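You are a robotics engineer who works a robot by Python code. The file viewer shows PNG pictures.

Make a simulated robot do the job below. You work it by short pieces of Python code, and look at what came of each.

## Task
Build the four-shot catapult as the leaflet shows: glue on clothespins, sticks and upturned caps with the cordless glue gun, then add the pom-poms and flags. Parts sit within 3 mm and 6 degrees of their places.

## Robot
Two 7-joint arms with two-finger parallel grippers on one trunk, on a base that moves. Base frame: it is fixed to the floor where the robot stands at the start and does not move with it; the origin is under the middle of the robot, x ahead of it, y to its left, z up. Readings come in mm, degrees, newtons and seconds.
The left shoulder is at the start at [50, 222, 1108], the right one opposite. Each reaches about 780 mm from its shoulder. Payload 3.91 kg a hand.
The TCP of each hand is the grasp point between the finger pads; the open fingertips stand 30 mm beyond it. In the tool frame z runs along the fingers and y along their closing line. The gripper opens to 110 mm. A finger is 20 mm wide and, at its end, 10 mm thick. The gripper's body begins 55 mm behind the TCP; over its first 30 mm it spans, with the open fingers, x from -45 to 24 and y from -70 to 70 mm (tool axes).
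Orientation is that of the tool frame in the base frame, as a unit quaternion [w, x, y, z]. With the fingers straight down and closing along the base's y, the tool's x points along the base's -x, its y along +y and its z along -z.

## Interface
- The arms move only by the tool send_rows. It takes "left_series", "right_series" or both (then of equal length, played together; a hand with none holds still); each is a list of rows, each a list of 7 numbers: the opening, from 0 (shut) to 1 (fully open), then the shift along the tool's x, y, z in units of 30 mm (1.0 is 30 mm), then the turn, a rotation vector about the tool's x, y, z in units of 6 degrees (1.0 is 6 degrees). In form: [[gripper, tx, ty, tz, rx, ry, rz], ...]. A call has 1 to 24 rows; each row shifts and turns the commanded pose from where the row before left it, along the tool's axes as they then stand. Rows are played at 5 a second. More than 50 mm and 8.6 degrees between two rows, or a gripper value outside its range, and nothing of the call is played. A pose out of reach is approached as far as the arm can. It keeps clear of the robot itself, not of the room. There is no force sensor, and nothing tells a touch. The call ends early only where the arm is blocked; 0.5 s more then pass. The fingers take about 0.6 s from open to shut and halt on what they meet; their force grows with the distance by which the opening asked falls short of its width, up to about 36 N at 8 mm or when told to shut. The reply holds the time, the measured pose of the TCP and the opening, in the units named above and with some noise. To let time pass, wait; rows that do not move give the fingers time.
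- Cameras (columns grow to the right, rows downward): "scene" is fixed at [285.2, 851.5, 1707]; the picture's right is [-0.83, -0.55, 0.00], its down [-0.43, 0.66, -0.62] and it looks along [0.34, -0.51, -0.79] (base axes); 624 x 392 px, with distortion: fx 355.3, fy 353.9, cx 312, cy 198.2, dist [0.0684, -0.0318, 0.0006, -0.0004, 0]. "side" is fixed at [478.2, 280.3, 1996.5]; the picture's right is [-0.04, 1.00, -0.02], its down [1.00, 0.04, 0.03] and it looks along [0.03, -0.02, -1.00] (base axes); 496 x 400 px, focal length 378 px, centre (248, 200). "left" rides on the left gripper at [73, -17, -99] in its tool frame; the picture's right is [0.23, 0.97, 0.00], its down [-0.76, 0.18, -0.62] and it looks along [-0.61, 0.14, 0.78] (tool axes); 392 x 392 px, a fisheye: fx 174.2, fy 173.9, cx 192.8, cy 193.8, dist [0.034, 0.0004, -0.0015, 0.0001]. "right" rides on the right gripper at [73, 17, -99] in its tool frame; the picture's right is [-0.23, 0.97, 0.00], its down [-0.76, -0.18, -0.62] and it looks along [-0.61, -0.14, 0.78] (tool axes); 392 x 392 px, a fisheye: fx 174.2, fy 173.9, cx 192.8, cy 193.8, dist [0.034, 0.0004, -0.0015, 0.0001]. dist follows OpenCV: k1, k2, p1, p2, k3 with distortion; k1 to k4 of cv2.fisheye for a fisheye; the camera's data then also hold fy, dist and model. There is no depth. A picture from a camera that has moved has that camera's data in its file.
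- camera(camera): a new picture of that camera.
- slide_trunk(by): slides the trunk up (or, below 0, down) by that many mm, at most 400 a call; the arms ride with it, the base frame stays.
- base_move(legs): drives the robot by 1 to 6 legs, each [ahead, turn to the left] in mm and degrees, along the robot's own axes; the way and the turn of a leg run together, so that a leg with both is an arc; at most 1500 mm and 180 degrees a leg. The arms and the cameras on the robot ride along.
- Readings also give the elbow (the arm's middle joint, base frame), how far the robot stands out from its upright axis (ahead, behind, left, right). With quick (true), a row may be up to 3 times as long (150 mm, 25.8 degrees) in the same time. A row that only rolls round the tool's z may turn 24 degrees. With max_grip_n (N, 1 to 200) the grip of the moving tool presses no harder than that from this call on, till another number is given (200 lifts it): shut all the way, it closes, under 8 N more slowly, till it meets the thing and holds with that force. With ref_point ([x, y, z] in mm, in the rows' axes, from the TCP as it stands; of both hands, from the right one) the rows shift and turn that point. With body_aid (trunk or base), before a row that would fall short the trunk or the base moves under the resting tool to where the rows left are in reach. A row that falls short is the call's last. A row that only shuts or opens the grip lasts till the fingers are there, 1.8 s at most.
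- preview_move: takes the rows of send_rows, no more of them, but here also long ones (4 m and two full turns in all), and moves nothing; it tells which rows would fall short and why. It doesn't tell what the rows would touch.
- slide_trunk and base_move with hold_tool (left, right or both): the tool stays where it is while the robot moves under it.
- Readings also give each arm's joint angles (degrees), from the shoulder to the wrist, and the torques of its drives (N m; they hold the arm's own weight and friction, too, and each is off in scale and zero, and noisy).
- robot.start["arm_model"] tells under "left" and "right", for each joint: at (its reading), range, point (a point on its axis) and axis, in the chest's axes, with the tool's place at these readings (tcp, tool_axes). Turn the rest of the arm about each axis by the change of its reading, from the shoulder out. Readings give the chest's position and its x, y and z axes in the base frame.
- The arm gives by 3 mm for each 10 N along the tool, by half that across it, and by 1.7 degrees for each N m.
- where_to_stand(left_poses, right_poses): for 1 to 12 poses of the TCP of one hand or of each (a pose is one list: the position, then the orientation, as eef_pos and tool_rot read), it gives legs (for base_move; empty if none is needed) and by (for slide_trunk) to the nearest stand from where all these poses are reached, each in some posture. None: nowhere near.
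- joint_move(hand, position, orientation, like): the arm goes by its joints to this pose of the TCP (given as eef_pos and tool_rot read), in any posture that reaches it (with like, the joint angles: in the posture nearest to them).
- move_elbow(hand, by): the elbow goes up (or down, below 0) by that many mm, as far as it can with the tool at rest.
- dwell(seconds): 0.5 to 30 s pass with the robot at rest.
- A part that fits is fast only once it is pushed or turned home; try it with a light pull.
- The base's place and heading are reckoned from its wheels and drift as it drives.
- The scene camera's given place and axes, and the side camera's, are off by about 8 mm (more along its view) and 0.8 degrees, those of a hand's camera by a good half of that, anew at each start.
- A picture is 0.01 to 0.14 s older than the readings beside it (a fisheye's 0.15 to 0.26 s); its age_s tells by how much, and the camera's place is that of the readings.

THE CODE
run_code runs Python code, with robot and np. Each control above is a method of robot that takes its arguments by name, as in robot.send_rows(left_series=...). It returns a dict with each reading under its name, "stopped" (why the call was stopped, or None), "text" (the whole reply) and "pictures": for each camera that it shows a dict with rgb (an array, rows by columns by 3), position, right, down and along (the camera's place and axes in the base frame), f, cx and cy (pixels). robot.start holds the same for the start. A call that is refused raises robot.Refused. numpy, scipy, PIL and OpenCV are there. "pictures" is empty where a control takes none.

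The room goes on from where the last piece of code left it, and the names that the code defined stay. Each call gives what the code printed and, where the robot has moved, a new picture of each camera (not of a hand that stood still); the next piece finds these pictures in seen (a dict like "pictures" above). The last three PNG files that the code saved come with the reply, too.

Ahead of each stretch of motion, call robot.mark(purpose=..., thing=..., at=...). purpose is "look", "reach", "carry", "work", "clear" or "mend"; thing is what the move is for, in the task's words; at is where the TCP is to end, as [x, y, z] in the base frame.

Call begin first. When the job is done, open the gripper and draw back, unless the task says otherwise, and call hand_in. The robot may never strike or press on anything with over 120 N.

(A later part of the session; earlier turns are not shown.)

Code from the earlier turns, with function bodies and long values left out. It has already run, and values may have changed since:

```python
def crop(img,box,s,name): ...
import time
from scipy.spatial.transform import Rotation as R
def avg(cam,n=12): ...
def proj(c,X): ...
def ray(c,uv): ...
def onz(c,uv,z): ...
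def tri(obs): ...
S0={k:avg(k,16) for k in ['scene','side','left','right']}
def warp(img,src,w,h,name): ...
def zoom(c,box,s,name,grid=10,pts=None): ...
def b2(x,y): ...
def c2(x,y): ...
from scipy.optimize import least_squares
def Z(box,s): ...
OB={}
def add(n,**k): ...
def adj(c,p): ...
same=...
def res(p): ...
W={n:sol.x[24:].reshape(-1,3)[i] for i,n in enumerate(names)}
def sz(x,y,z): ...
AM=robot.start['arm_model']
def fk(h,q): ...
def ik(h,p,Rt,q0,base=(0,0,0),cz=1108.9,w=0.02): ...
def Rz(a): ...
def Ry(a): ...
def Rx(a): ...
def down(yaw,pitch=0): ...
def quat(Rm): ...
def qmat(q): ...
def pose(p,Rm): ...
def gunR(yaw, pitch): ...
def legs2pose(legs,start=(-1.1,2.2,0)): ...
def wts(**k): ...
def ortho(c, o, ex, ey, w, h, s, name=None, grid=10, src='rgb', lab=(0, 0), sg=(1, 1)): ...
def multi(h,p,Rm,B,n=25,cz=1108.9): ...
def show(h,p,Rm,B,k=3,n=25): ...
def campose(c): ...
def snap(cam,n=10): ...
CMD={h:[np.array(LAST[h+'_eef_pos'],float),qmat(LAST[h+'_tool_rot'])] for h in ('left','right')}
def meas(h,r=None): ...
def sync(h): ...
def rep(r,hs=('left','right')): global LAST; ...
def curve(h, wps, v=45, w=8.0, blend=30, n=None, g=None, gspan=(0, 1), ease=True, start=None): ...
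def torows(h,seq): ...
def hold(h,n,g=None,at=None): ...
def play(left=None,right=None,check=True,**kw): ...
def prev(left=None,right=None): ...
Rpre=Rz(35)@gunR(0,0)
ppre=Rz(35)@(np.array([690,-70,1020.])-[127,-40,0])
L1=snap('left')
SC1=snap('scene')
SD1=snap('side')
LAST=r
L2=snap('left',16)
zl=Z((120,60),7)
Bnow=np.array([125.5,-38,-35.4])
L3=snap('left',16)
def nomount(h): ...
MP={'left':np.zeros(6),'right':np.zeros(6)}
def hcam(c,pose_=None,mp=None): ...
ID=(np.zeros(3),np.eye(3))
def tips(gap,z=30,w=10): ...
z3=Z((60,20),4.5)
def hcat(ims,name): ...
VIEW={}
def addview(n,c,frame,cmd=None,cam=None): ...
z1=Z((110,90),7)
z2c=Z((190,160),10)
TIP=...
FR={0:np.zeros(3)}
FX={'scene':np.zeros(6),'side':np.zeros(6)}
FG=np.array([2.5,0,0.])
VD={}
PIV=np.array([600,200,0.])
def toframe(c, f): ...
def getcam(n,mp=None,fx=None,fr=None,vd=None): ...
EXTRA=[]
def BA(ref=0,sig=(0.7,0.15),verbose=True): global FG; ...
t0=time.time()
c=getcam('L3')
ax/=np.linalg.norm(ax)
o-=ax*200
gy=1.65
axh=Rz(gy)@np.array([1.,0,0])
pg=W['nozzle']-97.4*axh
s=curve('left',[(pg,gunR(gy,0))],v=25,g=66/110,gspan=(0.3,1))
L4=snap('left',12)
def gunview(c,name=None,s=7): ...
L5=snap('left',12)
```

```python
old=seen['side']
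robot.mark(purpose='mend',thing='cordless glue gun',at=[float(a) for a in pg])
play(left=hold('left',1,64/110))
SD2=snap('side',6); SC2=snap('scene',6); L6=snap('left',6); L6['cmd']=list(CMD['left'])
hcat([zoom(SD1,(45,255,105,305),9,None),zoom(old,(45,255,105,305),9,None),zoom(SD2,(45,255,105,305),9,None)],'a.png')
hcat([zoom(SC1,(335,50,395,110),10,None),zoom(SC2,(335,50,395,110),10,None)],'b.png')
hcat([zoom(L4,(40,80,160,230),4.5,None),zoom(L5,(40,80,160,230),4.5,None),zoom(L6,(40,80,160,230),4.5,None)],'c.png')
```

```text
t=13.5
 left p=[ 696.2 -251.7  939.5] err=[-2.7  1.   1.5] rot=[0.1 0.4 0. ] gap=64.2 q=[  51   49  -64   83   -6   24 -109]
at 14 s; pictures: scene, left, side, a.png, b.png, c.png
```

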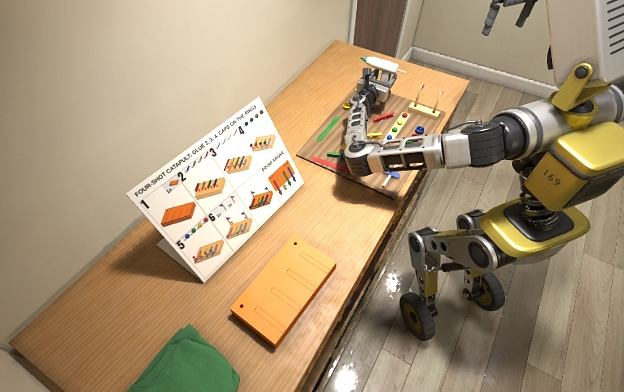

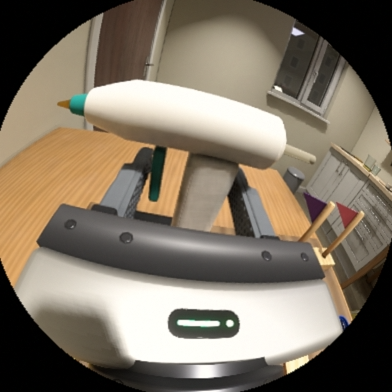

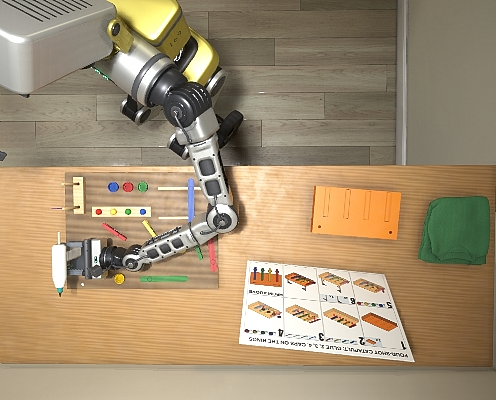

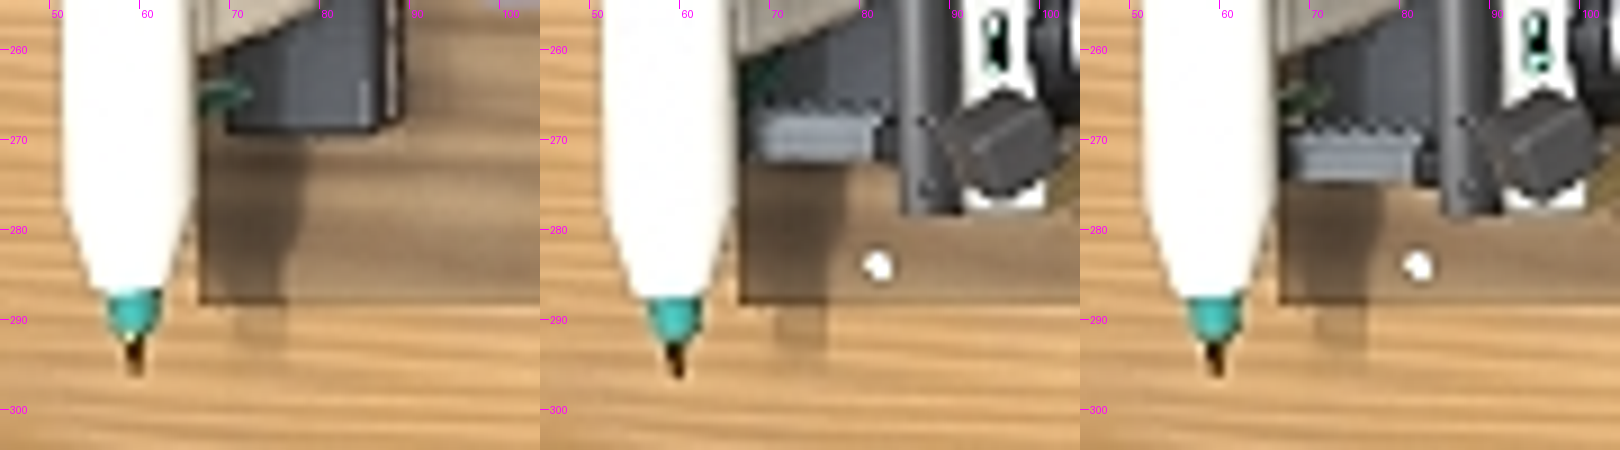

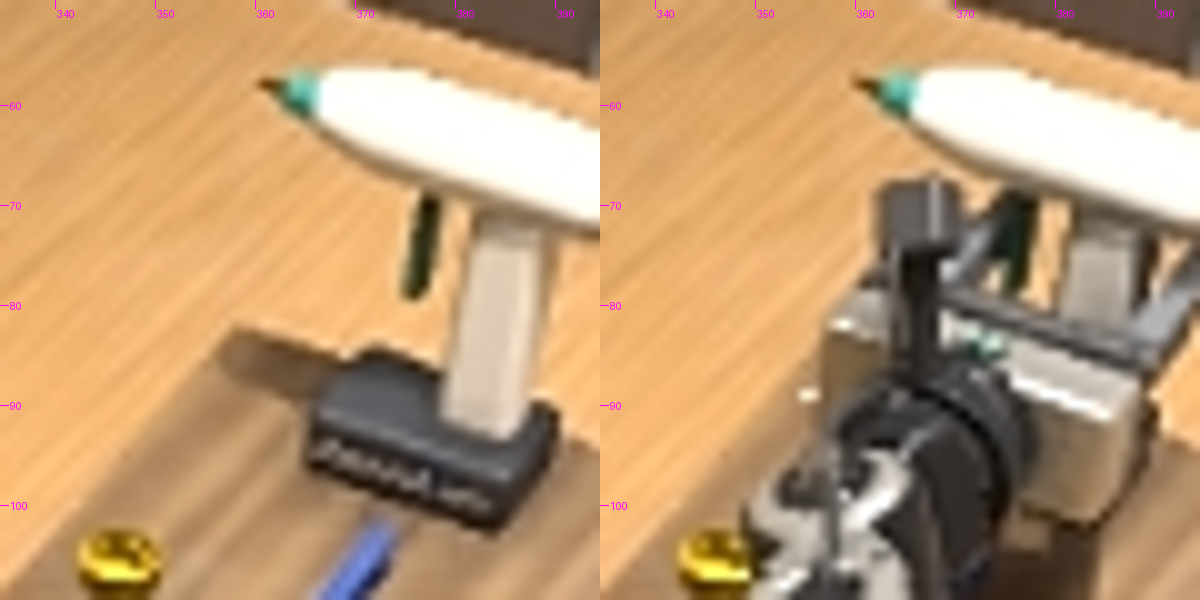

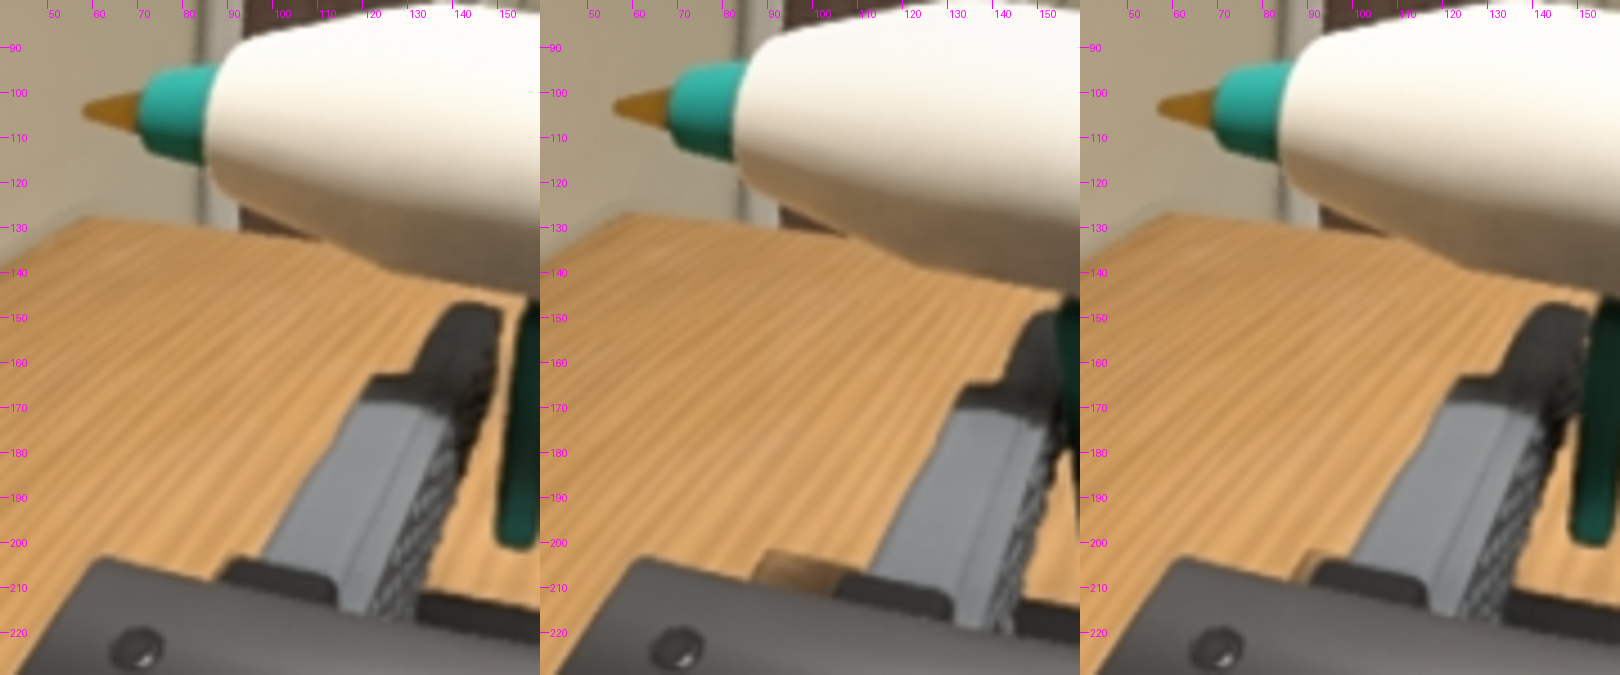

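```python
def ikm(h,p,Rt,q0,base,cz=1108.9):
    # IK that uses the free elbow to stay off the joint ends
    Rb=Rz(base[2]); pl=Rb.T@(np.array(p)-[base[0],base[1],cz]); Rl=Rb.T@Rt
    rg=np.array(AM[h]['range']); mid=rg.mean(1); half=(rg[:,1]-rg[:,0])/2
    def f(q):
        a,b,_=fk(h,q); return np.r_[a-pl,np.degrees(R.from_matrix(b@Rl.T).as_rotvec())*3,0.3*((q-mid)/half)**3,0.001*(q-q0)]
    s=least_squares(f,np.clip(q0,rg[:,0]+1.1,rg[:,1]-1.1),bounds=(rg[:,0]+1,rg[:,1]-1),max_nfev=80)
    q=s.x; return q,np.linalg.norm(s.fun[:6]),np.min(np.minimum(q-rg[:,0],rg[:,1]-q))
def walk(h,q,a,b,B,n=5):
    # a,b: (pos,yaw,pitch)
    worst=1e9
    for t in np.linspace(0,1,n+1)[1:]:
        p=np.array(a[0])*(1-t)+np.array(b[0])*t
        q,e,m=ikm(h,p,down(a[1]*(1-t)+b[1]*t,a[2]*(1-t)+b[2]*t),q,B); worst=min(worst,m if e<1 else -e)
    return q,worst
def pushpose(x,y,z,gyaw,yaw,pitch):
    tip=np.array([x,y,z+62.])-48*Rz(gyaw)[:,0]; return (tip-30*down(yaw,pitch)[:,2],yaw,pitch)
def test(B):
    print('STAND',B)
    home=((520,400,960),-90,0); qh,e,m=ikm('right',home[0],down(-90),np.array([104,60,-107,115,-86,80,30.]),B); print(qh.round(),e,m)
    T={'red-182':((520,675,905),-182,0),'red-2':((520,675,905),-2,0),'bluecap-182':((430,490,930),-182,0),'bluecap-2':((430,490,930),-2,0),
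     'pushRed up':pushpose(520,675,880,75,-15,-55),'pushRed dn':pushpose(520,675,880,75,-195,55),'pushBcap up':pushpose(430,490,905,75,-15,-55),'pushBcap dn':pushpose(430,490,905,75,-195,55),
     'rpin':((630,-148,875),-121,0),'rpin+':((630,-148,875),59,0),'bpin':((693,-149,875),-87,0),'gpin':((664,107,875),-159,0),'gpin+':((664,107,875),21,0),'gst':((769,30,875),-87,0),'yst':((679,-30,875),-88,0),'yst2':((679,-30,875),-268,0),'rst':((640,146,875),-172,0),'rst+':((640,146,875),8,0),'ycap':((771,-127,875),-90,0),'bcap':((492,-154,875),-90,0),'flag':((487,-258,930),-90,0),'hole':((595,681,950),-90,0)}
    for n,t in T.items():
        q,w=walk('right',qh,home,t,B); print('  %-12s'%n,q.round(),round(w), (Rz(B[2])@fk('right',q)[2][3]+[B[0],B[1],1109]).round())
test((130,290,55))
```

```text
STAND (130, 290, 55)
[104.  72. -96. 133. -82.  93.  26.] 0.0005420298775985857 10.764890063857308
  red-182      [  95.   19. -101.   69.  -82.   83.  106.] 20 [ 570.  393. 1130.]
  red-2        [  95.   19. -101.   69.  -83.   83.  -74.] 20 [ 571.  393. 1128.]
  bluecap-182  [ 104.   43. -103.  126.  -83.   81.  139.] 11 [ 624.  280. 1162.]
  bluecap-2    [ 103.   43. -102.  126.  -84.   82.  -41.] 11 [ 625.  280. 1157.]
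  pushRed up   [ 81.  40. -83.  67. -42.  84. -87.] 14 [ 621.  300. 1075.]
  pushRed dn   [ 85.  40. -89.  67. -38.  82.  91.] 19 [ 622.  300. 1088.]
  pushBcap up  [ 64.  76. -64. 122. -44.  72. -72.] 4 [ 622.  110. 1077.]
  pushBcap dn  [ 76.  77. -78. 122. -41.  70. 106.] 17 [ 623.  110. 1092.]
  rpin         [  28.  132. -115.   85.  -13.   42. -101.] -2 [ 479.   -8. 1267.]
  rpin+        [ -23.  119. -108.   85. -129.  -53. -142.] -43 [ 587.   85. 1229.]
  bpin         [  49.  128. -108.   71.  -42.   56. -115.] 3 [ 469.  -44. 1214.]
  gpin         [ 47. 128. -82. 117. -77.  55.  21.] 7 [ 473.  -36. 1227.]
  gpin+        [  58.  128.  -86.  117.  -82.   62. -158.] 7 [ 464.  -53. 1199.]
  gst          [ 38. 118. -79.  83. -59.  58. -80.] 9 [ 522.  -11. 1209.]
  yst          [ 37. 133. -95.  98. -51.  45. -90.] 4 [ 464.  -23. 1258.]
  yst2         [ 29. 133. -93.  98. -42.  41.  84.] 4 [ 479.   -4. 1272.]
  rst          [ 47. 127. -79. 125. -82.  56.  45.] 6 [ 479.  -35. 1222.]
  rst+         [  51.  126.  -81.  125.  -84.   59. -135.] 6 [ 477.  -41. 1212.]
  ycap         [  49.  114. -102.   52.  -42.   65. -110.] 6 [ 525.  -22. 1173.]
  bcap         [  31.  145. -131.  104.   -7.   30. -151.] -44 [ 416.  -10. 1303.]
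  flag         [  41.  146. -136.   77.  -11.   53. -156.] -76 [ 391.  -37. 1279.]
  hole         [  98.   19. -101.   53.  -79.   88.   -2.] 23 [ 568.  394. 1146.]
at 14 s; pictures: none, as the robot has not moved
```

```python
AMn={h:dict(ax=np.array(AM[h]['axis'])/np.linalg.norm(AM[h]['axis'],axis=1)[:,None],pt=np.array(AM[h]['point']),at=np.array(AM[h]['at']),tcp=np.array(AM[h]['tcp']),ta=np.array(AM[h]['tool_axes']).T,rg=np.array(AM[h]['range'])) for h in AM}
for h in AMn:
    AMn[h]['K']=np.array([[[0,-a[2],a[1]],[a[2],0,-a[0]],[-a[1],a[0],0]] for a in AMn[h]['ax']]); AMn[h]['K2']=AMn[h]['K']@AMn[h]['K']
def fkb(h,Q):
    m=AMn[h]; N=len(Q); th=np.radians(Q-m['at']); Rm=np.tile(np.eye(3),(N,1,1)); t=np.zeros((N,3)); Pj=np.zeros((N,7,3)); Aj=np.zeros((N,7,3))
    for i in range(7):
        p=m['pt'][i]; Pj[:,i]=Rm@p+t; Aj[:,i]=Rm@m['ax'][i]
        Ri=np.eye(3)+np.sin(th[:,i])[:,None,None]*m['K'][i]+(1-np.cos(th[:,i]))[:,None,None]*m['K2'][i]
        t=t+np.einsum('nij,nj->ni',Rm,p-Ri@p); Rm=Rm@Ri
    return Rm@m['tcp']+t,Rm@m['ta'],Pj,Aj
def ikb(h,Q,p,Rt,Bs,it=12):
    rg=AMn[h]['rg']; Rb=R.from_euler('z',Bs[:,2:3],degrees=True).as_matrix()
    pl=np.einsum('nji,nj->ni',Rb,np.array(p)-np.c_[Bs[:,:2],Bs[:,3]]); Rl=Rb.transpose(0,2,1)@Rt; Q=Q.copy()
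    for k in range(it):
        a,b,Pj,Aj=fkb(h,Q); e=np.c_[pl-a,200*R.from_matrix(Rl@b.transpose(0,2,1)).as_rotvec()]
        J=np.concatenate([np.cross(Aj,a[:,None]-Pj),200*Aj],2).transpose(0,2,1)
        lo=Q-rg[:,0]; hi=rg[:,1]-Q; gr=np.exp(-lo/10)-np.exp(-hi/10); gr[:,3]=0
        Ji=J.transpose(0,2,1)@np.linalg.inv(J@J.transpose(0,2,1)+25*np.eye(6))
        dq=np.einsum('nij,nj->ni',Ji,e)
        if k<it-3: dq+=np.einsum('nij,nj->ni',np.eye(7)-Ji@J,gr*0.5)
        dq=np.degrees(dq); dq/=np.maximum(1,np.abs(dq).max(1)/12)[:,None]; Q=np.clip(Q+dq,rg[:,0],rg[:,1])
    a,b,Pj,Aj=fkb(h,Q); e=np.linalg.norm(np.c_[pl-a,200*R.from_matrix(Rl@b.transpose(0,2,1)).as_rotvec()],axis=1)
    m=np.minimum(Q-rg[:,0],rg[:,1]-Q); m[:,3]=np.minimum(Q[:,3]-32,144-Q[:,3])
    return Q,np.where(e<2,m.min(1),-e)
def walkb(h,Q,a,b,Bs,n=6):
    for t in np.linspace(0,1,n+1)[1:]:
        Q,m=ikb(h,Q,np.array(a[0])*(1-t)+np.array(b[0])*t,down(a[1]*(1-t)+b[1]*t,a[2]*(1-t)+b[2]*t),Bs,it=8 if t<1 else 20)
    return Q,m
Bs=np.array([(min(150,372-175*np.cos(np.radians(h))-150*np.sin(np.radians(h))),by,h,cz) for h in (20,28,36,44,52) for by in (220,260,300,340,380) for cz in (1060,1109,1170,1230)],float)
home=((540,380,960),-110,0); Qh,m=ikb('right',np.tile([104,60,-107,115,-86,80,30.],(len(Bs),1)),home[0],down(-110),Bs,40)
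T={'red':((520,675,905),-182,0),'bluecap':((430,490,930),-150,0),'pushRed':pushpose(520,675,880,75,-195,55),'pushBcap':pushpose(430,490,905,75,-195,55),
 'rpin':((630,-148,875),-121,0),'bpin':((693,-149,875),-87,0),'gst':((769,30,875),-87,0),'yst2':((679,-30,875),-268,0),'rst+':((640,146,875),8,0),'ycap':((771,-127,875),-150,0),'bcap':((492,-154,875),-270,0),'rpom':((570,-197,875),-180,0),'flag':((487,-258,930),-180,0),'hole':((595,681,950),-180,0)}
Mg=np.array([walkb('right',Qh,home,t,Bs)[1] for t in T.values()]).T
print(list(T))
for i in np.argsort(-Mg[:,:11].min(1))[:14]: print(Bs[i].round(),Mg[i].round())
```

```text
['red', 'bluecap', 'pushRed', 'pushBcap', 'rpin', 'bpin', 'gst', 'yst2', 'rst+', 'ycap', 'bcap', 'rpom', 'flag', 'hole']
[ 142.  300.   44. 1170.] [22. 25. 19. 29. 18. 28. 40. 27. 24. 21. 11. 14. 10.  3.]
[ 142.  300.   44. 1230.] [16. 29. 11. 34. 25. 23. 40. 35. 29. 12. 16. 19. 13. -3.]
[ 146.  300.   52. 1170.] [36. 18. 34. 22. 14. 19. 34. 17. 20. 20.  9. 13.  7. 23.]
[ 146.  260.   52. 1170.] [20. 27. 20. 28. 13. 18. 37. 19. 19. 31.  8. 12.  8.  1.]
[ 146.  260.   52. 1230.] [13. 30. 12. 32. 21. 22. 37. 28. 25. 18.  7. 12.  6. -6.]
[ 142.  340.   44. 1170.] [33. 17. 32. 24. 19. 30. 40. 26. 25.  7. 12. 16. 11. 24.]
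[ 142.  340.   36. 1170.] [20. 24. 18. 31. 28. 31. 41. 38. 28.  6. 13. 20. 10.  6.]
[ 147.  340.   28. 1060.] [  7.  31.   6.  36.  26.  23.  27.  22.  25.  11.   7.  24.  12. -78.]
[ 147.  340.   28. 1109.] [  7.  29.   5.  36.  32.  32.  35.  32.  29.  10.  10.  25.  13. -83.]
[ 146.  300.   52. 1230.] [31. 22. 28. 26. 17. 18. 34. 27. 26. 11.  5. 11.  5. 20.]
[ 146.  340.   52. 1170.] [38. 10. 42. 17. 16. 21. 33. 17. 23.  5.  8. 13.  5. 34.]
[ 142.  340.   44. 1109.] [ 33.  16.  36.  22.  14.  26.  33.  22.  22.  12.   4.   9. -41.  24.]
[ 142.  340.   36. 1109.] [20. 23. 22. 29. 24. 33. 33. 32. 25. 12.  4. 15.  4.  6.]
[ 146.  340.   52. 1109.] [  36.    9.   40.   14.    8.   17.   29.   11.   17.   10.    3.    8. -101.   32.]
at 14 s; pictures: none, as the robot has not moved
```

```python
phi=20
Rg=Rz(gy)@Rx(phi)@gunR(0,0); print(Rg.round(2))
nz0=W['nozzle']+0.8*axh; nz0[2]=984.5
hc=nz0-108.5*axh; hc[2]=897
pg2=hc-14*Rg[:,2]; print(pg2)
robot.mark(purpose='mend',thing='cordless glue gun',at=[float(a) for a in pg2])
s=curve('left',[(pg2+10.3*axh,Rg)],v=14,w=6)
s2=curve('left',[(pg2,None)],v=6,start=s[-1][:2],g=44/110,gspan=(0.3,1),ease=False)
prev(left=s+s2); play(left=s+s2,max_grip_n=200)
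L7=snap('left',6); L7['cmd']=list(CMD['left'])
zoom(L7,(0,0,392,392),3,'a.png',grid=20)
hcat([zoom(L1,(300,120,392,330),4,None),zoom(L2,(300,120,392,330),4,None),zoom(L3,(300,120,392,330),4,None)],'b.png')
```

```text
[[ 0.01 -1.    0.03]
 [-0.34 -0.03 -0.94]
 [ 0.94  0.   -0.34]]
[ 688.20875212 -239.81207989  901.78828201]
every row is in reach
t=15.3
 left p=[ 687.5 -239.5  903.6] err=[-0.7  0.3  1.8] rot=[ 0.  -0.2 -0.1] gap=44.0 q=[ 75  54 -95  89 -20  16 -84]
at 15 s; pictures: scene, left, side, a.png, b.png
```

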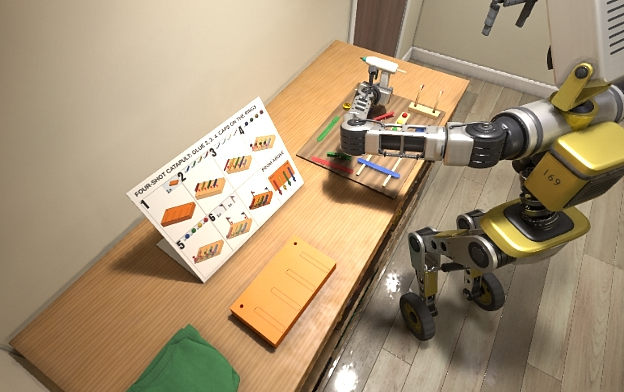

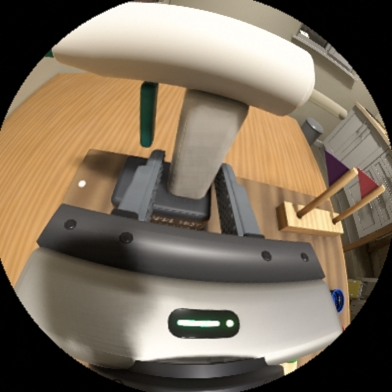

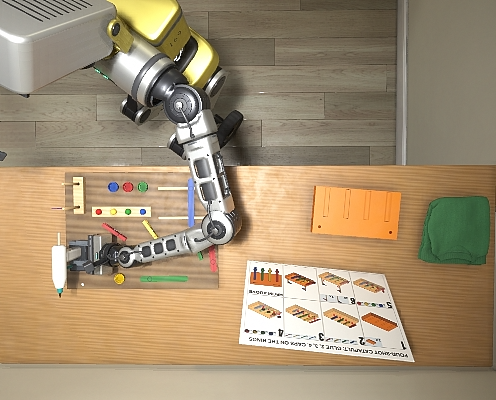

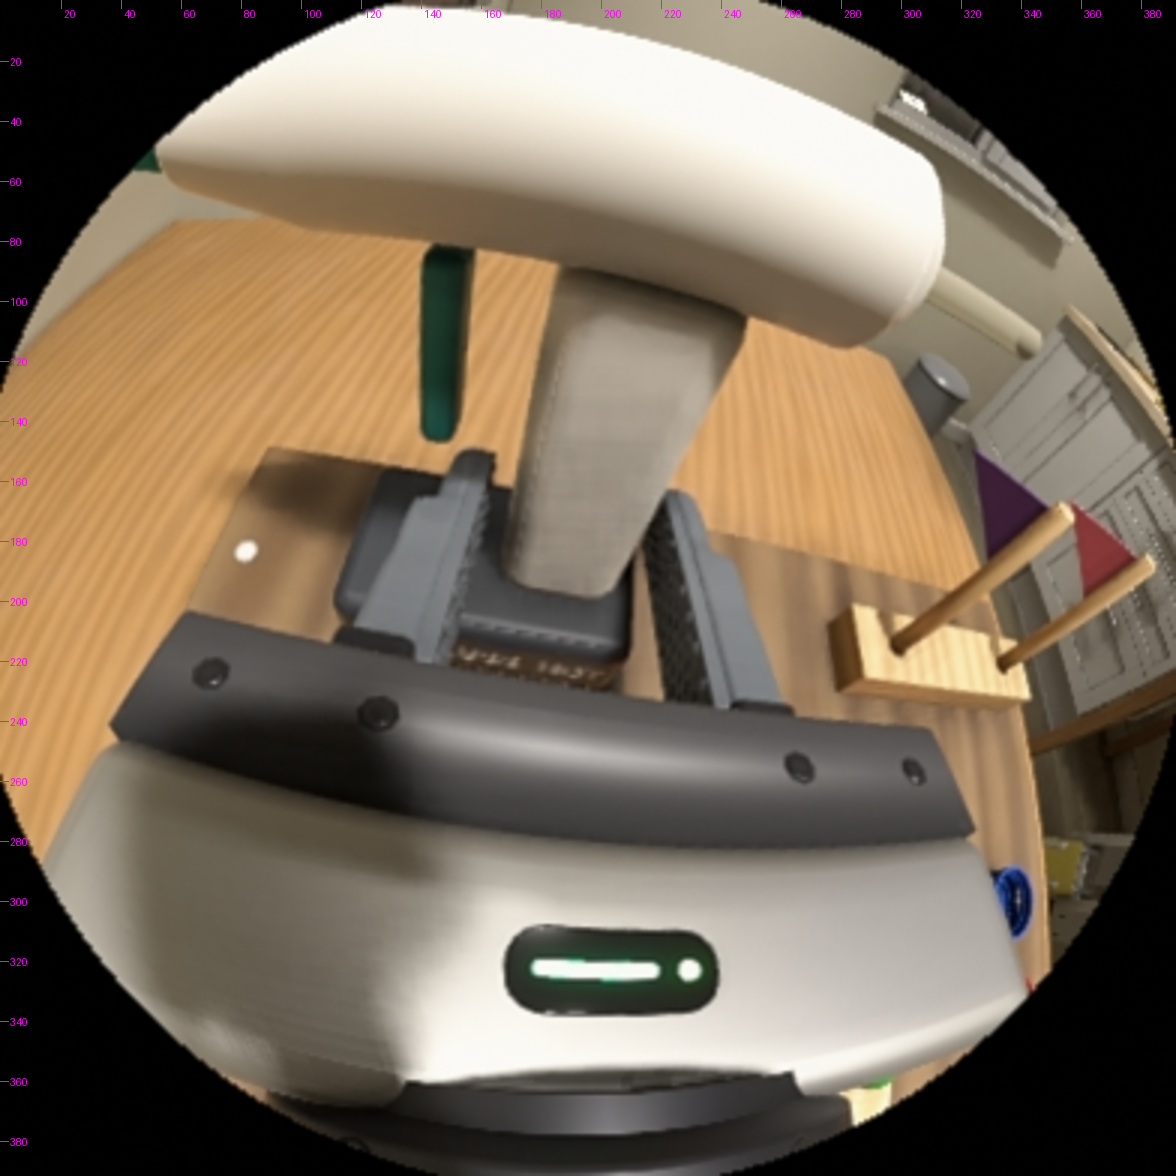

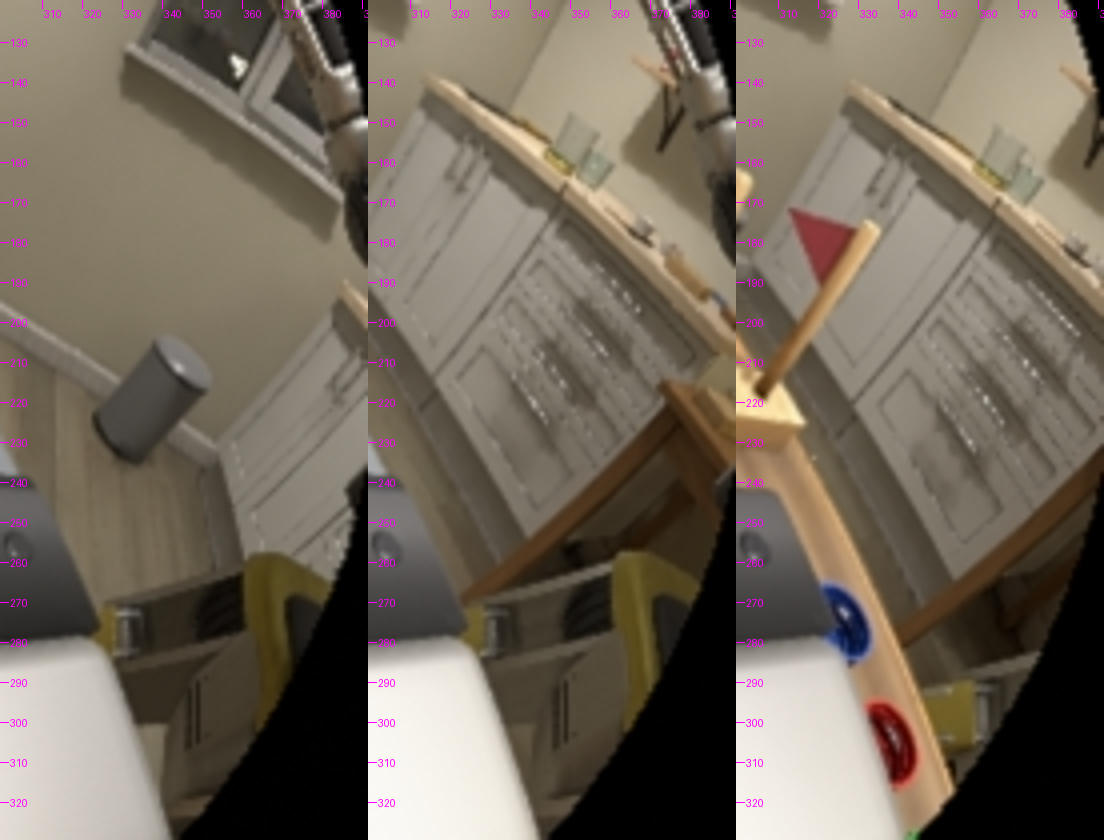

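```python
print('table leg behind',onz(getcam('L2'),(324,269),0).round(), onz(getcam('L2'),(374,215),750).round())
robot.mark(purpose='reach',thing='cordless glue gun',at=[float(a) for a in pg2])
play(left=hold('left',1,0))
L8=snap('left',6); L8['cmd']=list(CMD['left']); tq0=np.array(LAST['left_joint torques']); print(tq0)
GUNPICK=(pg2.copy(),Rg.copy())
NOZ=Rg.T@(nz0-pg2); GUNAX=Rg.T@Rz(gy)   # nozzle and gun axes in the left tool frame
print(NOZ)
pc=Rz(Bnow[2])@np.array([400,170,1060.])+[Bnow[0],Bnow[1],0]
robot.mark(purpose='carry',thing='cordless glue gun',at=[float(a) for a in pc])
s=curve('left',[(pg2+[0,0,70],None),(pg2+[-15,45,135],None),(pc,None)],v=[25,35,40])
prev(left=s); play(left=s); print(LAST['left_joint torques'])
L9=snap('left',6); L9['cmd']=list(CMD['left'])
hcat([zoom(L8,(40,0,360,230),2.4,None,grid=20),zoom(L9,(40,0,360,230),2.4,None,grid=20)],'a.png')
```

```text
table leg behind [[-907. -543.    0.]] [[-812. -557.  750.]]
t=15.8
 left p=[ 687.7 -239.9  903.6] err=[-0.5 -0.1  1.8] rot=[ 0.1 -0.1  0.1] gap=31.6 q=[ 75  54 -96  89 -20  15 -84]
[11.05  0.16  6.36  1.35  0.3   0.   -0.03]
[  82.22310432 -108.5         -15.92676254]
every row is in reach
t=18.3
 left p=[ 549.1 -129.3 1060.5] err=[-0.9  1.8  0.5] rot=[0.1 0.  0.1] gap=31.6 q=[ 138   86 -136  136  -76   20  -12]
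[6.35, -5.9, 6.24, -0.57, 0.16, -1.36, -0.06]
at 18 s; pictures: scene, left, side, a.png
```

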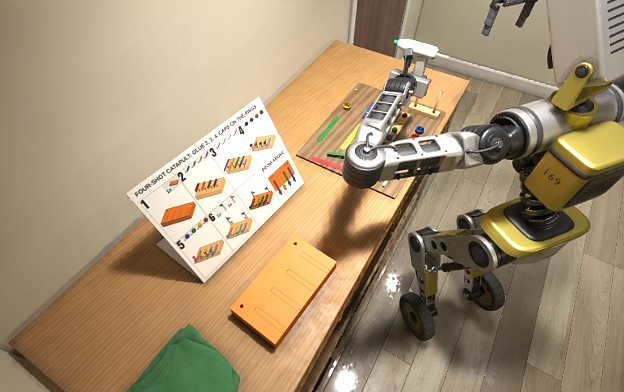

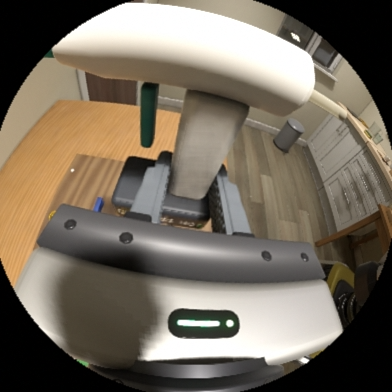

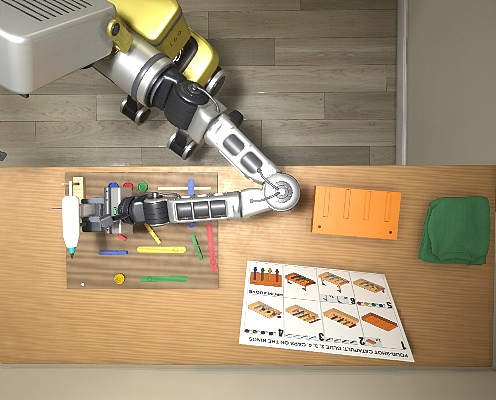

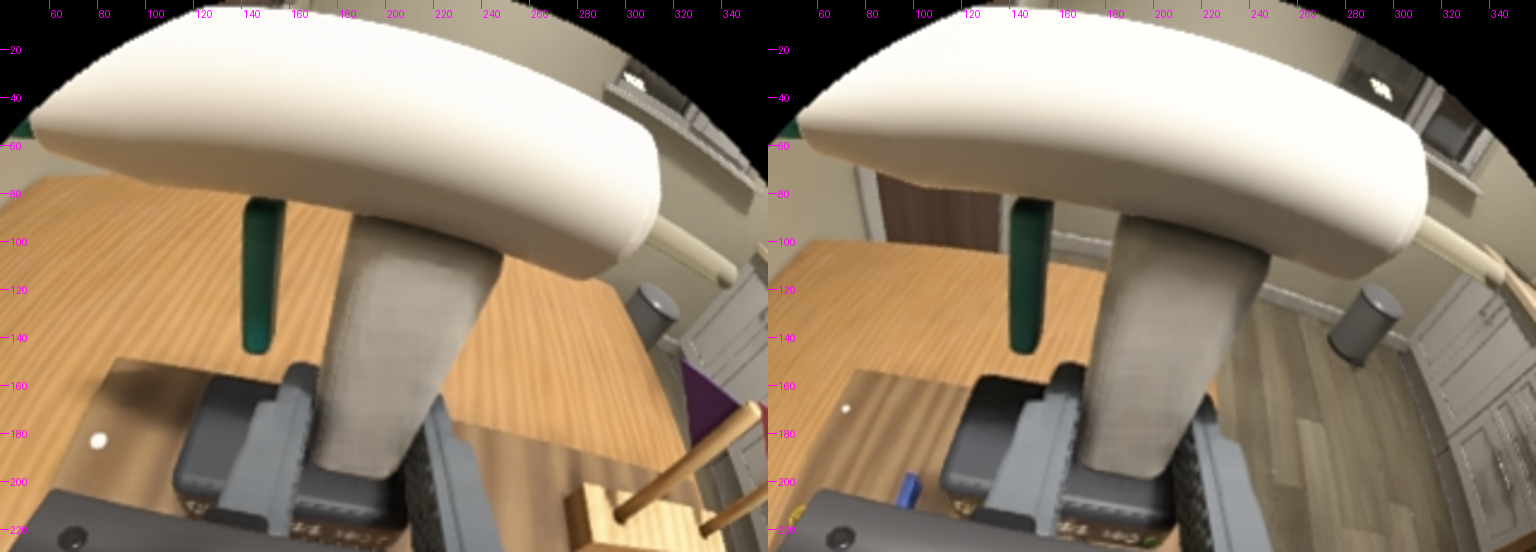

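```python
DROP=[]
def watch():
    c=snap('side',3); c2_=snap('scene',3); a=c['f32'][282:287,80:85]; b=c2_['f32'][87:92,353:358]
    DROP.append((LAST['time'],c['rgb'][278:291,76:89].copy(),c2_['rgb'][83:96,349:362].copy())); print('drop',LAST['time'],a.reshape(-1,3)[np.argsort(-a[...,2].ravel())[:4]].mean(0).round(),b.reshape(-1,3)[np.argsort(-b[...,2].ravel())[:2]].mean(0).round())
watch()
relL=[Rz(-Bnow[2])@(CMD['left'][0]-[Bnow[0],Bnow[1],0]),Rz(-Bnow[2])@CMD['left'][1]]
robot.mark(purpose='carry',thing='cordless glue gun',at=[310,715,1120])
r=robot.slide_trunk(by=60); LAST=r; print(r['time'],r['chest position'],r['stopped']); watch()
r=robot.base_move(legs=[[0,122.7],[353,0],[0,-43.3]]); LAST=r; print(r['text']); watch()
```

```text
drop 18.3 [255. 255. 252.] [255. 248. 213.]
19.6 [127.7, -41.2, 1170.6] None
drop 19.6 [255. 255. 252.] [255. 248. 213.]
time: 30.5
left_eef_pos: [-50.0, 508.5, 1121.7]
left_tool_rot: [-0.186, 0.776, 0.265, 0.542]
left_finger_gap: 31.6
left_joint angles: [137.2, 86.2, -134.6, 136.1, -75.5, 20.2, -11.5]
left_joint torques: [6.52, -5.61, 6.04, -0.3, 0.1, -1.45, -0.01]
left_elbow: [-392.8, 192.3, 1186.7]
right_eef_pos: [214.4, 508.0, 1244.4]
right_tool_rot: [-0.001, 0.71, -0.704, 0.0]
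right_finger_gap: 110.1
right_joint angles: [127.2, 26.0, -89.4, 87.1, -56.4, 107.4, -113.4]
right_joint torques: [14.95, 0.11, 5.28, -2.39, 0.04, 0.14, -0.07]
right_elbow: [458.8, 388.1, 1336.9]
trunk travel left (down, up): [-412.0, 70.0]
robot x, y, heading: [128.5, 112.5, 90.6]
stands out: [438.0, 293.0, 582.0, 395.0]
chest position: [126.1, 113.2, 1170.9]
chest axes: [[-0.0098, 1.0, -0.0002], [-1.0, -0.0098, -0.0001], [-0.0001, 0.0002, 1.0]]
stopped in leg 2: the robot was blocked (the scanner: something stands in the base's way); the commanded pose is now the measured one
drop 30.5 [255. 255. 252.] [69. 64. 57.]
at 30 s; pictures: scene, right, left, side
```

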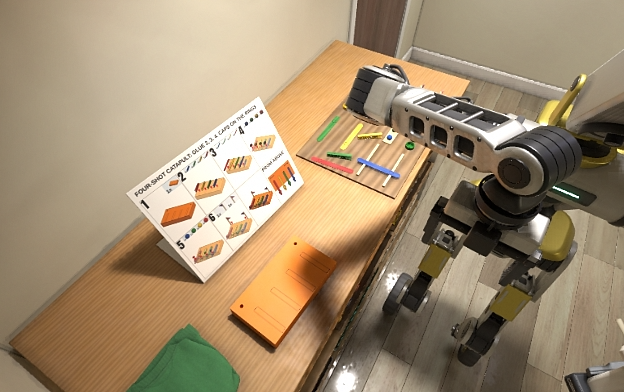

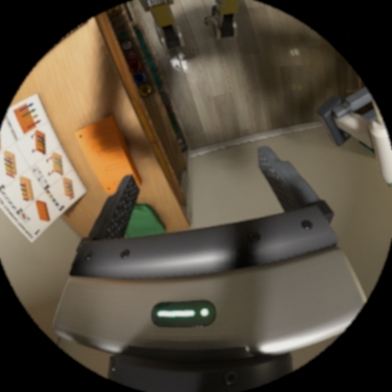

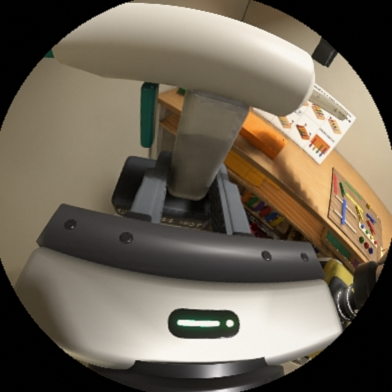

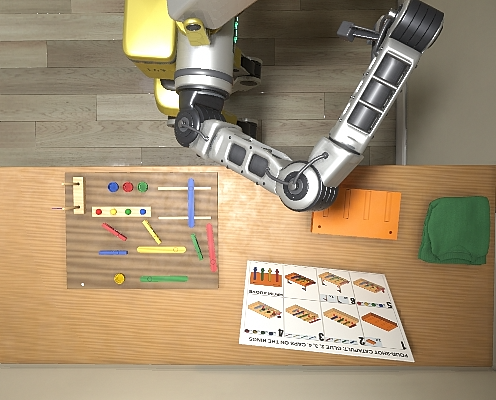

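```python
sync('left'); sync('right')
SC3=snap('scene',6); R3=snap('right',10); R3['cmd']=list(CMD['right']); L10=snap('left',8); L10['cmd']=list(CMD['left'])
zoom(SC3,(300,170,560,392),4.5,'a.png',grid=20)
zoom(R3,(80,0,280,200),5.5,'b.png',grid=20)
zoom(L10,(220,100,392,300),5.5,'c.png',grid=20)
```

```text
at 30 s; pictures: a.png, b.png, c.png
```

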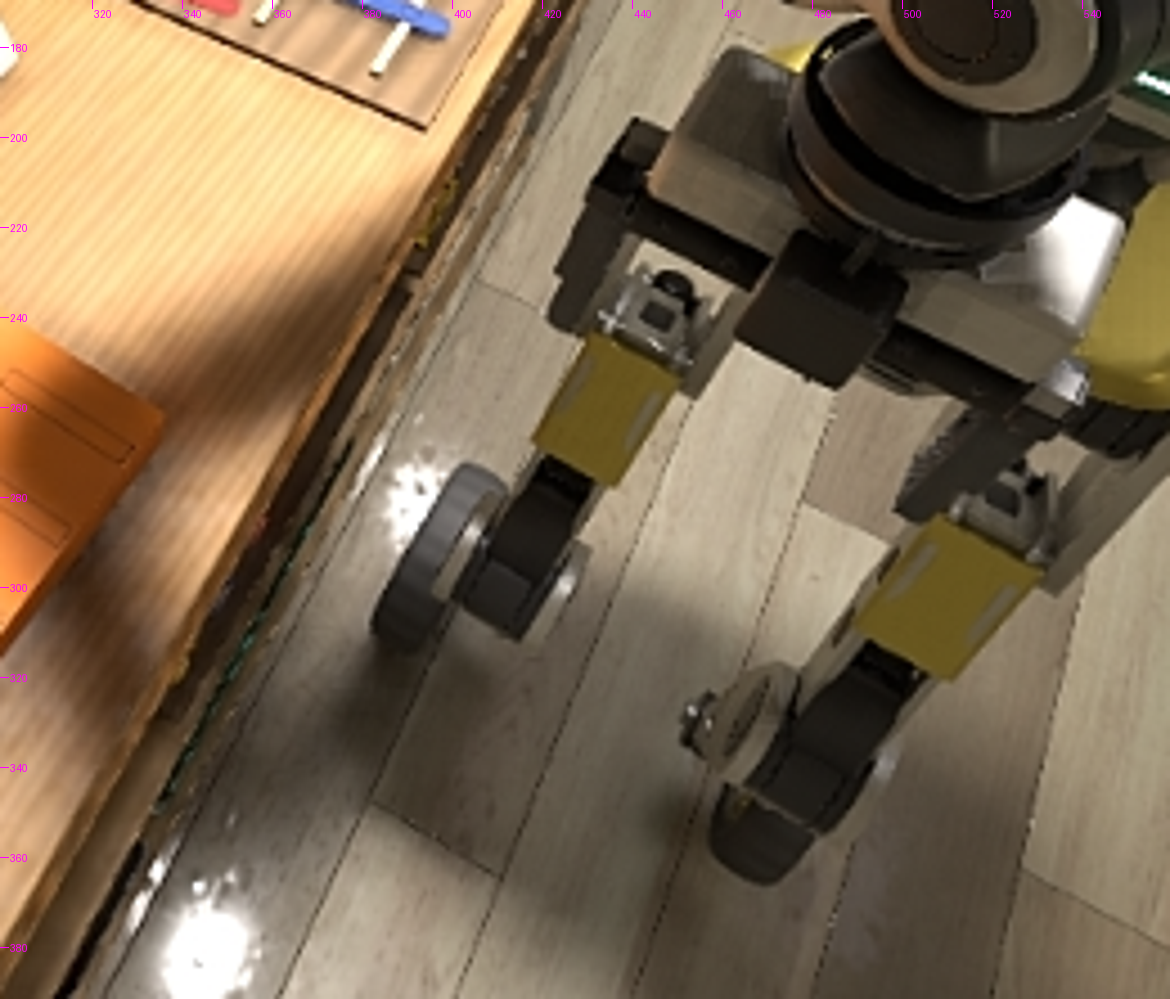

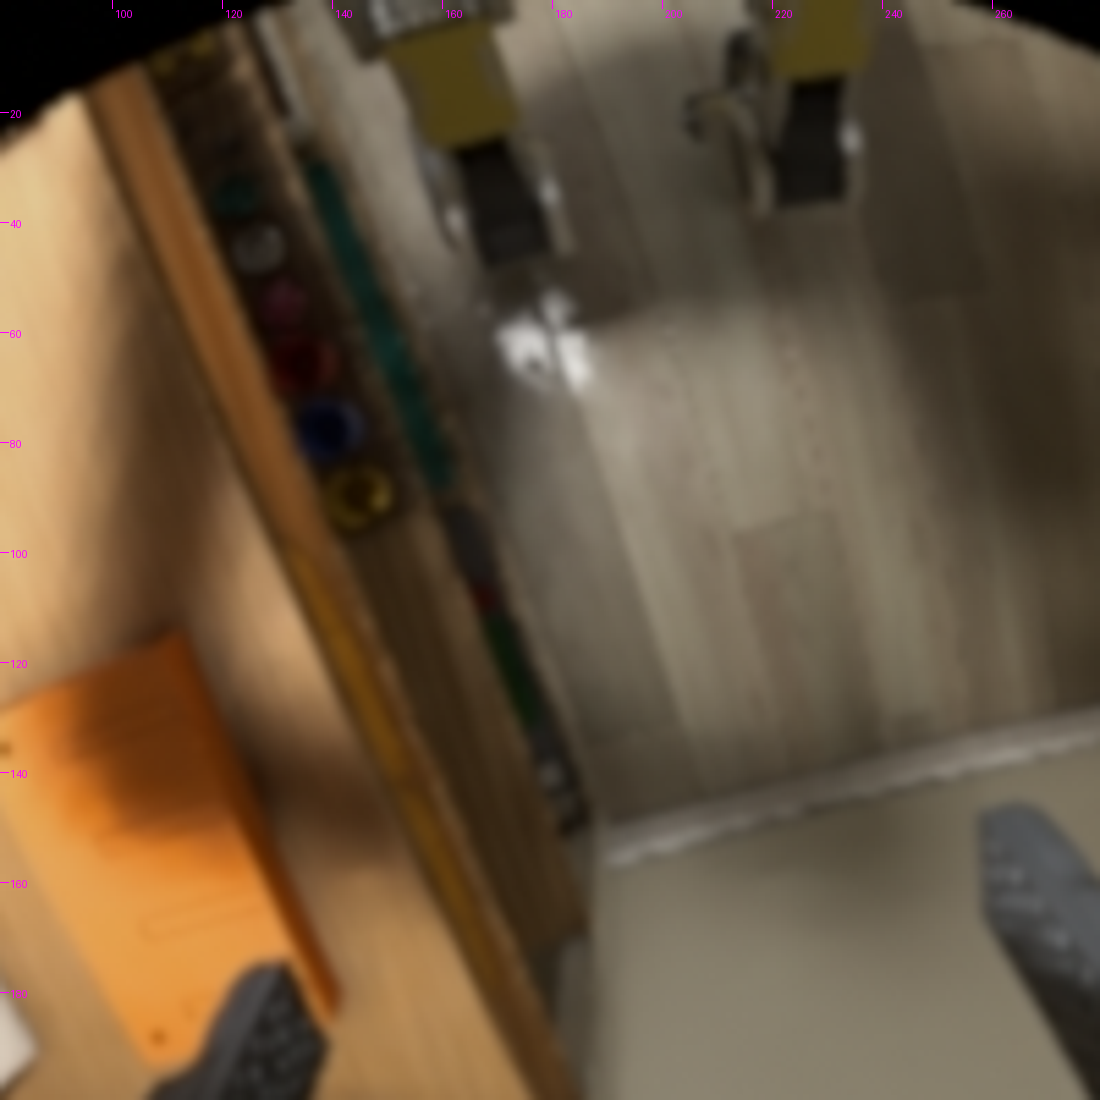

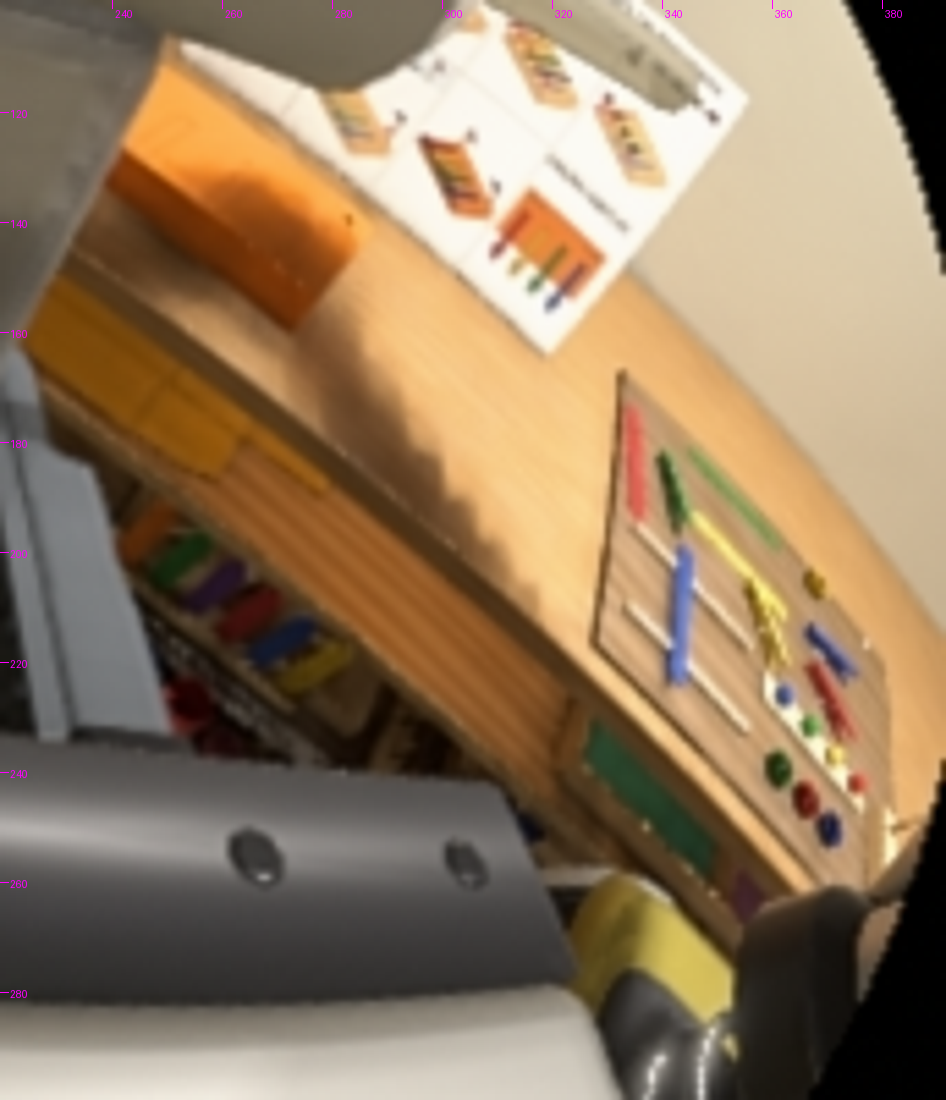

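```python
Bs=np.array([(405-0.038*(by-315)-294,by,h,cz) for h in (36,42,48,54,60,66) for by in (240,260,280,300,320,340) for cz in (1109,1140,1171,1200)],float)
Qh,m=ikb('right',np.tile([104,60,-107,115,-86,80,30.],(len(Bs),1)),home[0],down(-110),Bs,40)
T['ycap']=((771,-127,875),-210,-20); T['hole']=((595,681,950),-90,-15)
Mg=np.array([walkb('right',Qh,home,t,Bs)[1] for t in T.values()]).T
print(list(T))
for i in np.argsort(-Mg[:,:12].min(1))[:14]: print(Bs[i].round(),Mg[i].round())
```

```text
['red', 'bluecap', 'pushRed', 'pushBcap', 'rpin', 'bpin', 'gst', 'yst2', 'rst+', 'ycap', 'bcap', 'rpom', 'flag', 'hole']
[ 110.  340.   42. 1200.] [28. 23. 15. 33. 29. 16. 30. 36. 35. 23. 16. 22. 14. 30.]
[ 111.  320.   48. 1200.] [30. 21. 20. 31. 23. 21. 35. 30. 32. 23. 14. 18. 12. 33.]
[ 110.  340.   48. 1200.] [37. 17. 27. 28. 23. 14. 31. 30. 33. 19. 14. 18. 11. 39.]
[ 110.  340.   42. 1171.] [30. 21. 19. 32. 26. 20. 33. 35. 33. 27. 13. 19. 11. 31.]
[ 110.  340.   48. 1171.] [38. 16. 29. 27. 20. 17. 34. 26. 31. 26. 13. 16. 11. 40.]
[ 112.  300.   48. 1200.] [22. 26. 13. 33. 22. 26. 38. 31. 32. 26. 14. 17. 12. 26.]
[ 111.  320.   48. 1171.] [32. 20. 23. 29. 19. 24. 37. 26. 30. 30. 12. 16. 11. 34.]
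[ 112.  300.   48. 1171.] [24. 24. 16. 32. 19. 29. 39. 27. 29. 32. 11. 15. 10. 27.]
[ 112.  280.   54. 1200.] [25. 24. 18. 31. 18. 25. 36. 24. 29. 26. 11. 15.  8. 29.]
[ 111.  320.   42. 1171.] [22. 25. 11. 34. 25. 26. 35. 35. 32. 32. 12. 18. 10. 24.]
[ 111.  320.   54. 1171.] [38. 15. 33. 24. 16. 21. 37. 20. 27. 26. 11. 14.  6. 43.]
[ 112.  300.   54. 1171.] [35. 19. 27. 27. 15. 23. 38. 20. 28. 25. 11. 14.  7. 37.]
[ 110.  340.   48. 1140.] [37. 15. 32. 25. 18. 20. 36. 24. 29. 29. 10. 13.  6. 41.]
[ 110.  340.   54. 1140.] [36. 10. 36. 21. 14. 16. 35. 17. 21. 24. 10. 12.  4. 44.]
at 30 s; pictures: none, as the robot has not moved
```

```python
robot.mark(purpose='carry',thing='cordless glue gun',at=[260,740,1120])
r=robot.base_move(legs=[[0,4.6],[218,0],[0,-48.2]]); LAST=r; print(r['text']); watch()
```

```text
time: 34.9
left_eef_pos: [256.6, 733.3, 1120.8]
left_tool_rot: [0.033, 0.819, -0.048, 0.571]
left_finger_gap: 31.6
left_joint angles: [137.1, 86.2, -134.5, 136.1, -75.7, 20.2, -11.3]
left_joint torques: [6.79, -5.3, 5.95, -0.31, 0.14, -1.5, -0.04]
left_elbow: [-212.5, 748.9, 1186.2]
right_eef_pos: [444.8, 548.2, 1244.0]
right_tool_rot: [0.001, -0.39, 0.921, -0.001]
right_finger_gap: 110.1
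right_joint angles: [127.1, 26.0, -89.4, 87.0, -56.4, 107.4, -113.4]
right_joint torques: [14.64, 0.02, 4.74, -2.73, 0.08, 0.21, -0.04]
right_elbow: [535.5, 289.0, 1338.3]
trunk travel left (down, up): [-412.0, 70.0]
robot x, y, heading: [106.0, 328.0, 46.1]
stands out: [439.0, 293.0, 583.0, 395.0]
chest position: [105.4, 329.6, 1171.1]
chest axes: [[0.6943, 0.7197, -0.0002], [-0.7197, 0.6943, -0.0003], [-0.0001, 0.0003, 1.0]]
drop 34.9 [255. 255. 252.] [252. 250. 246.]
at 35 s; pictures: scene, right, left, side
```

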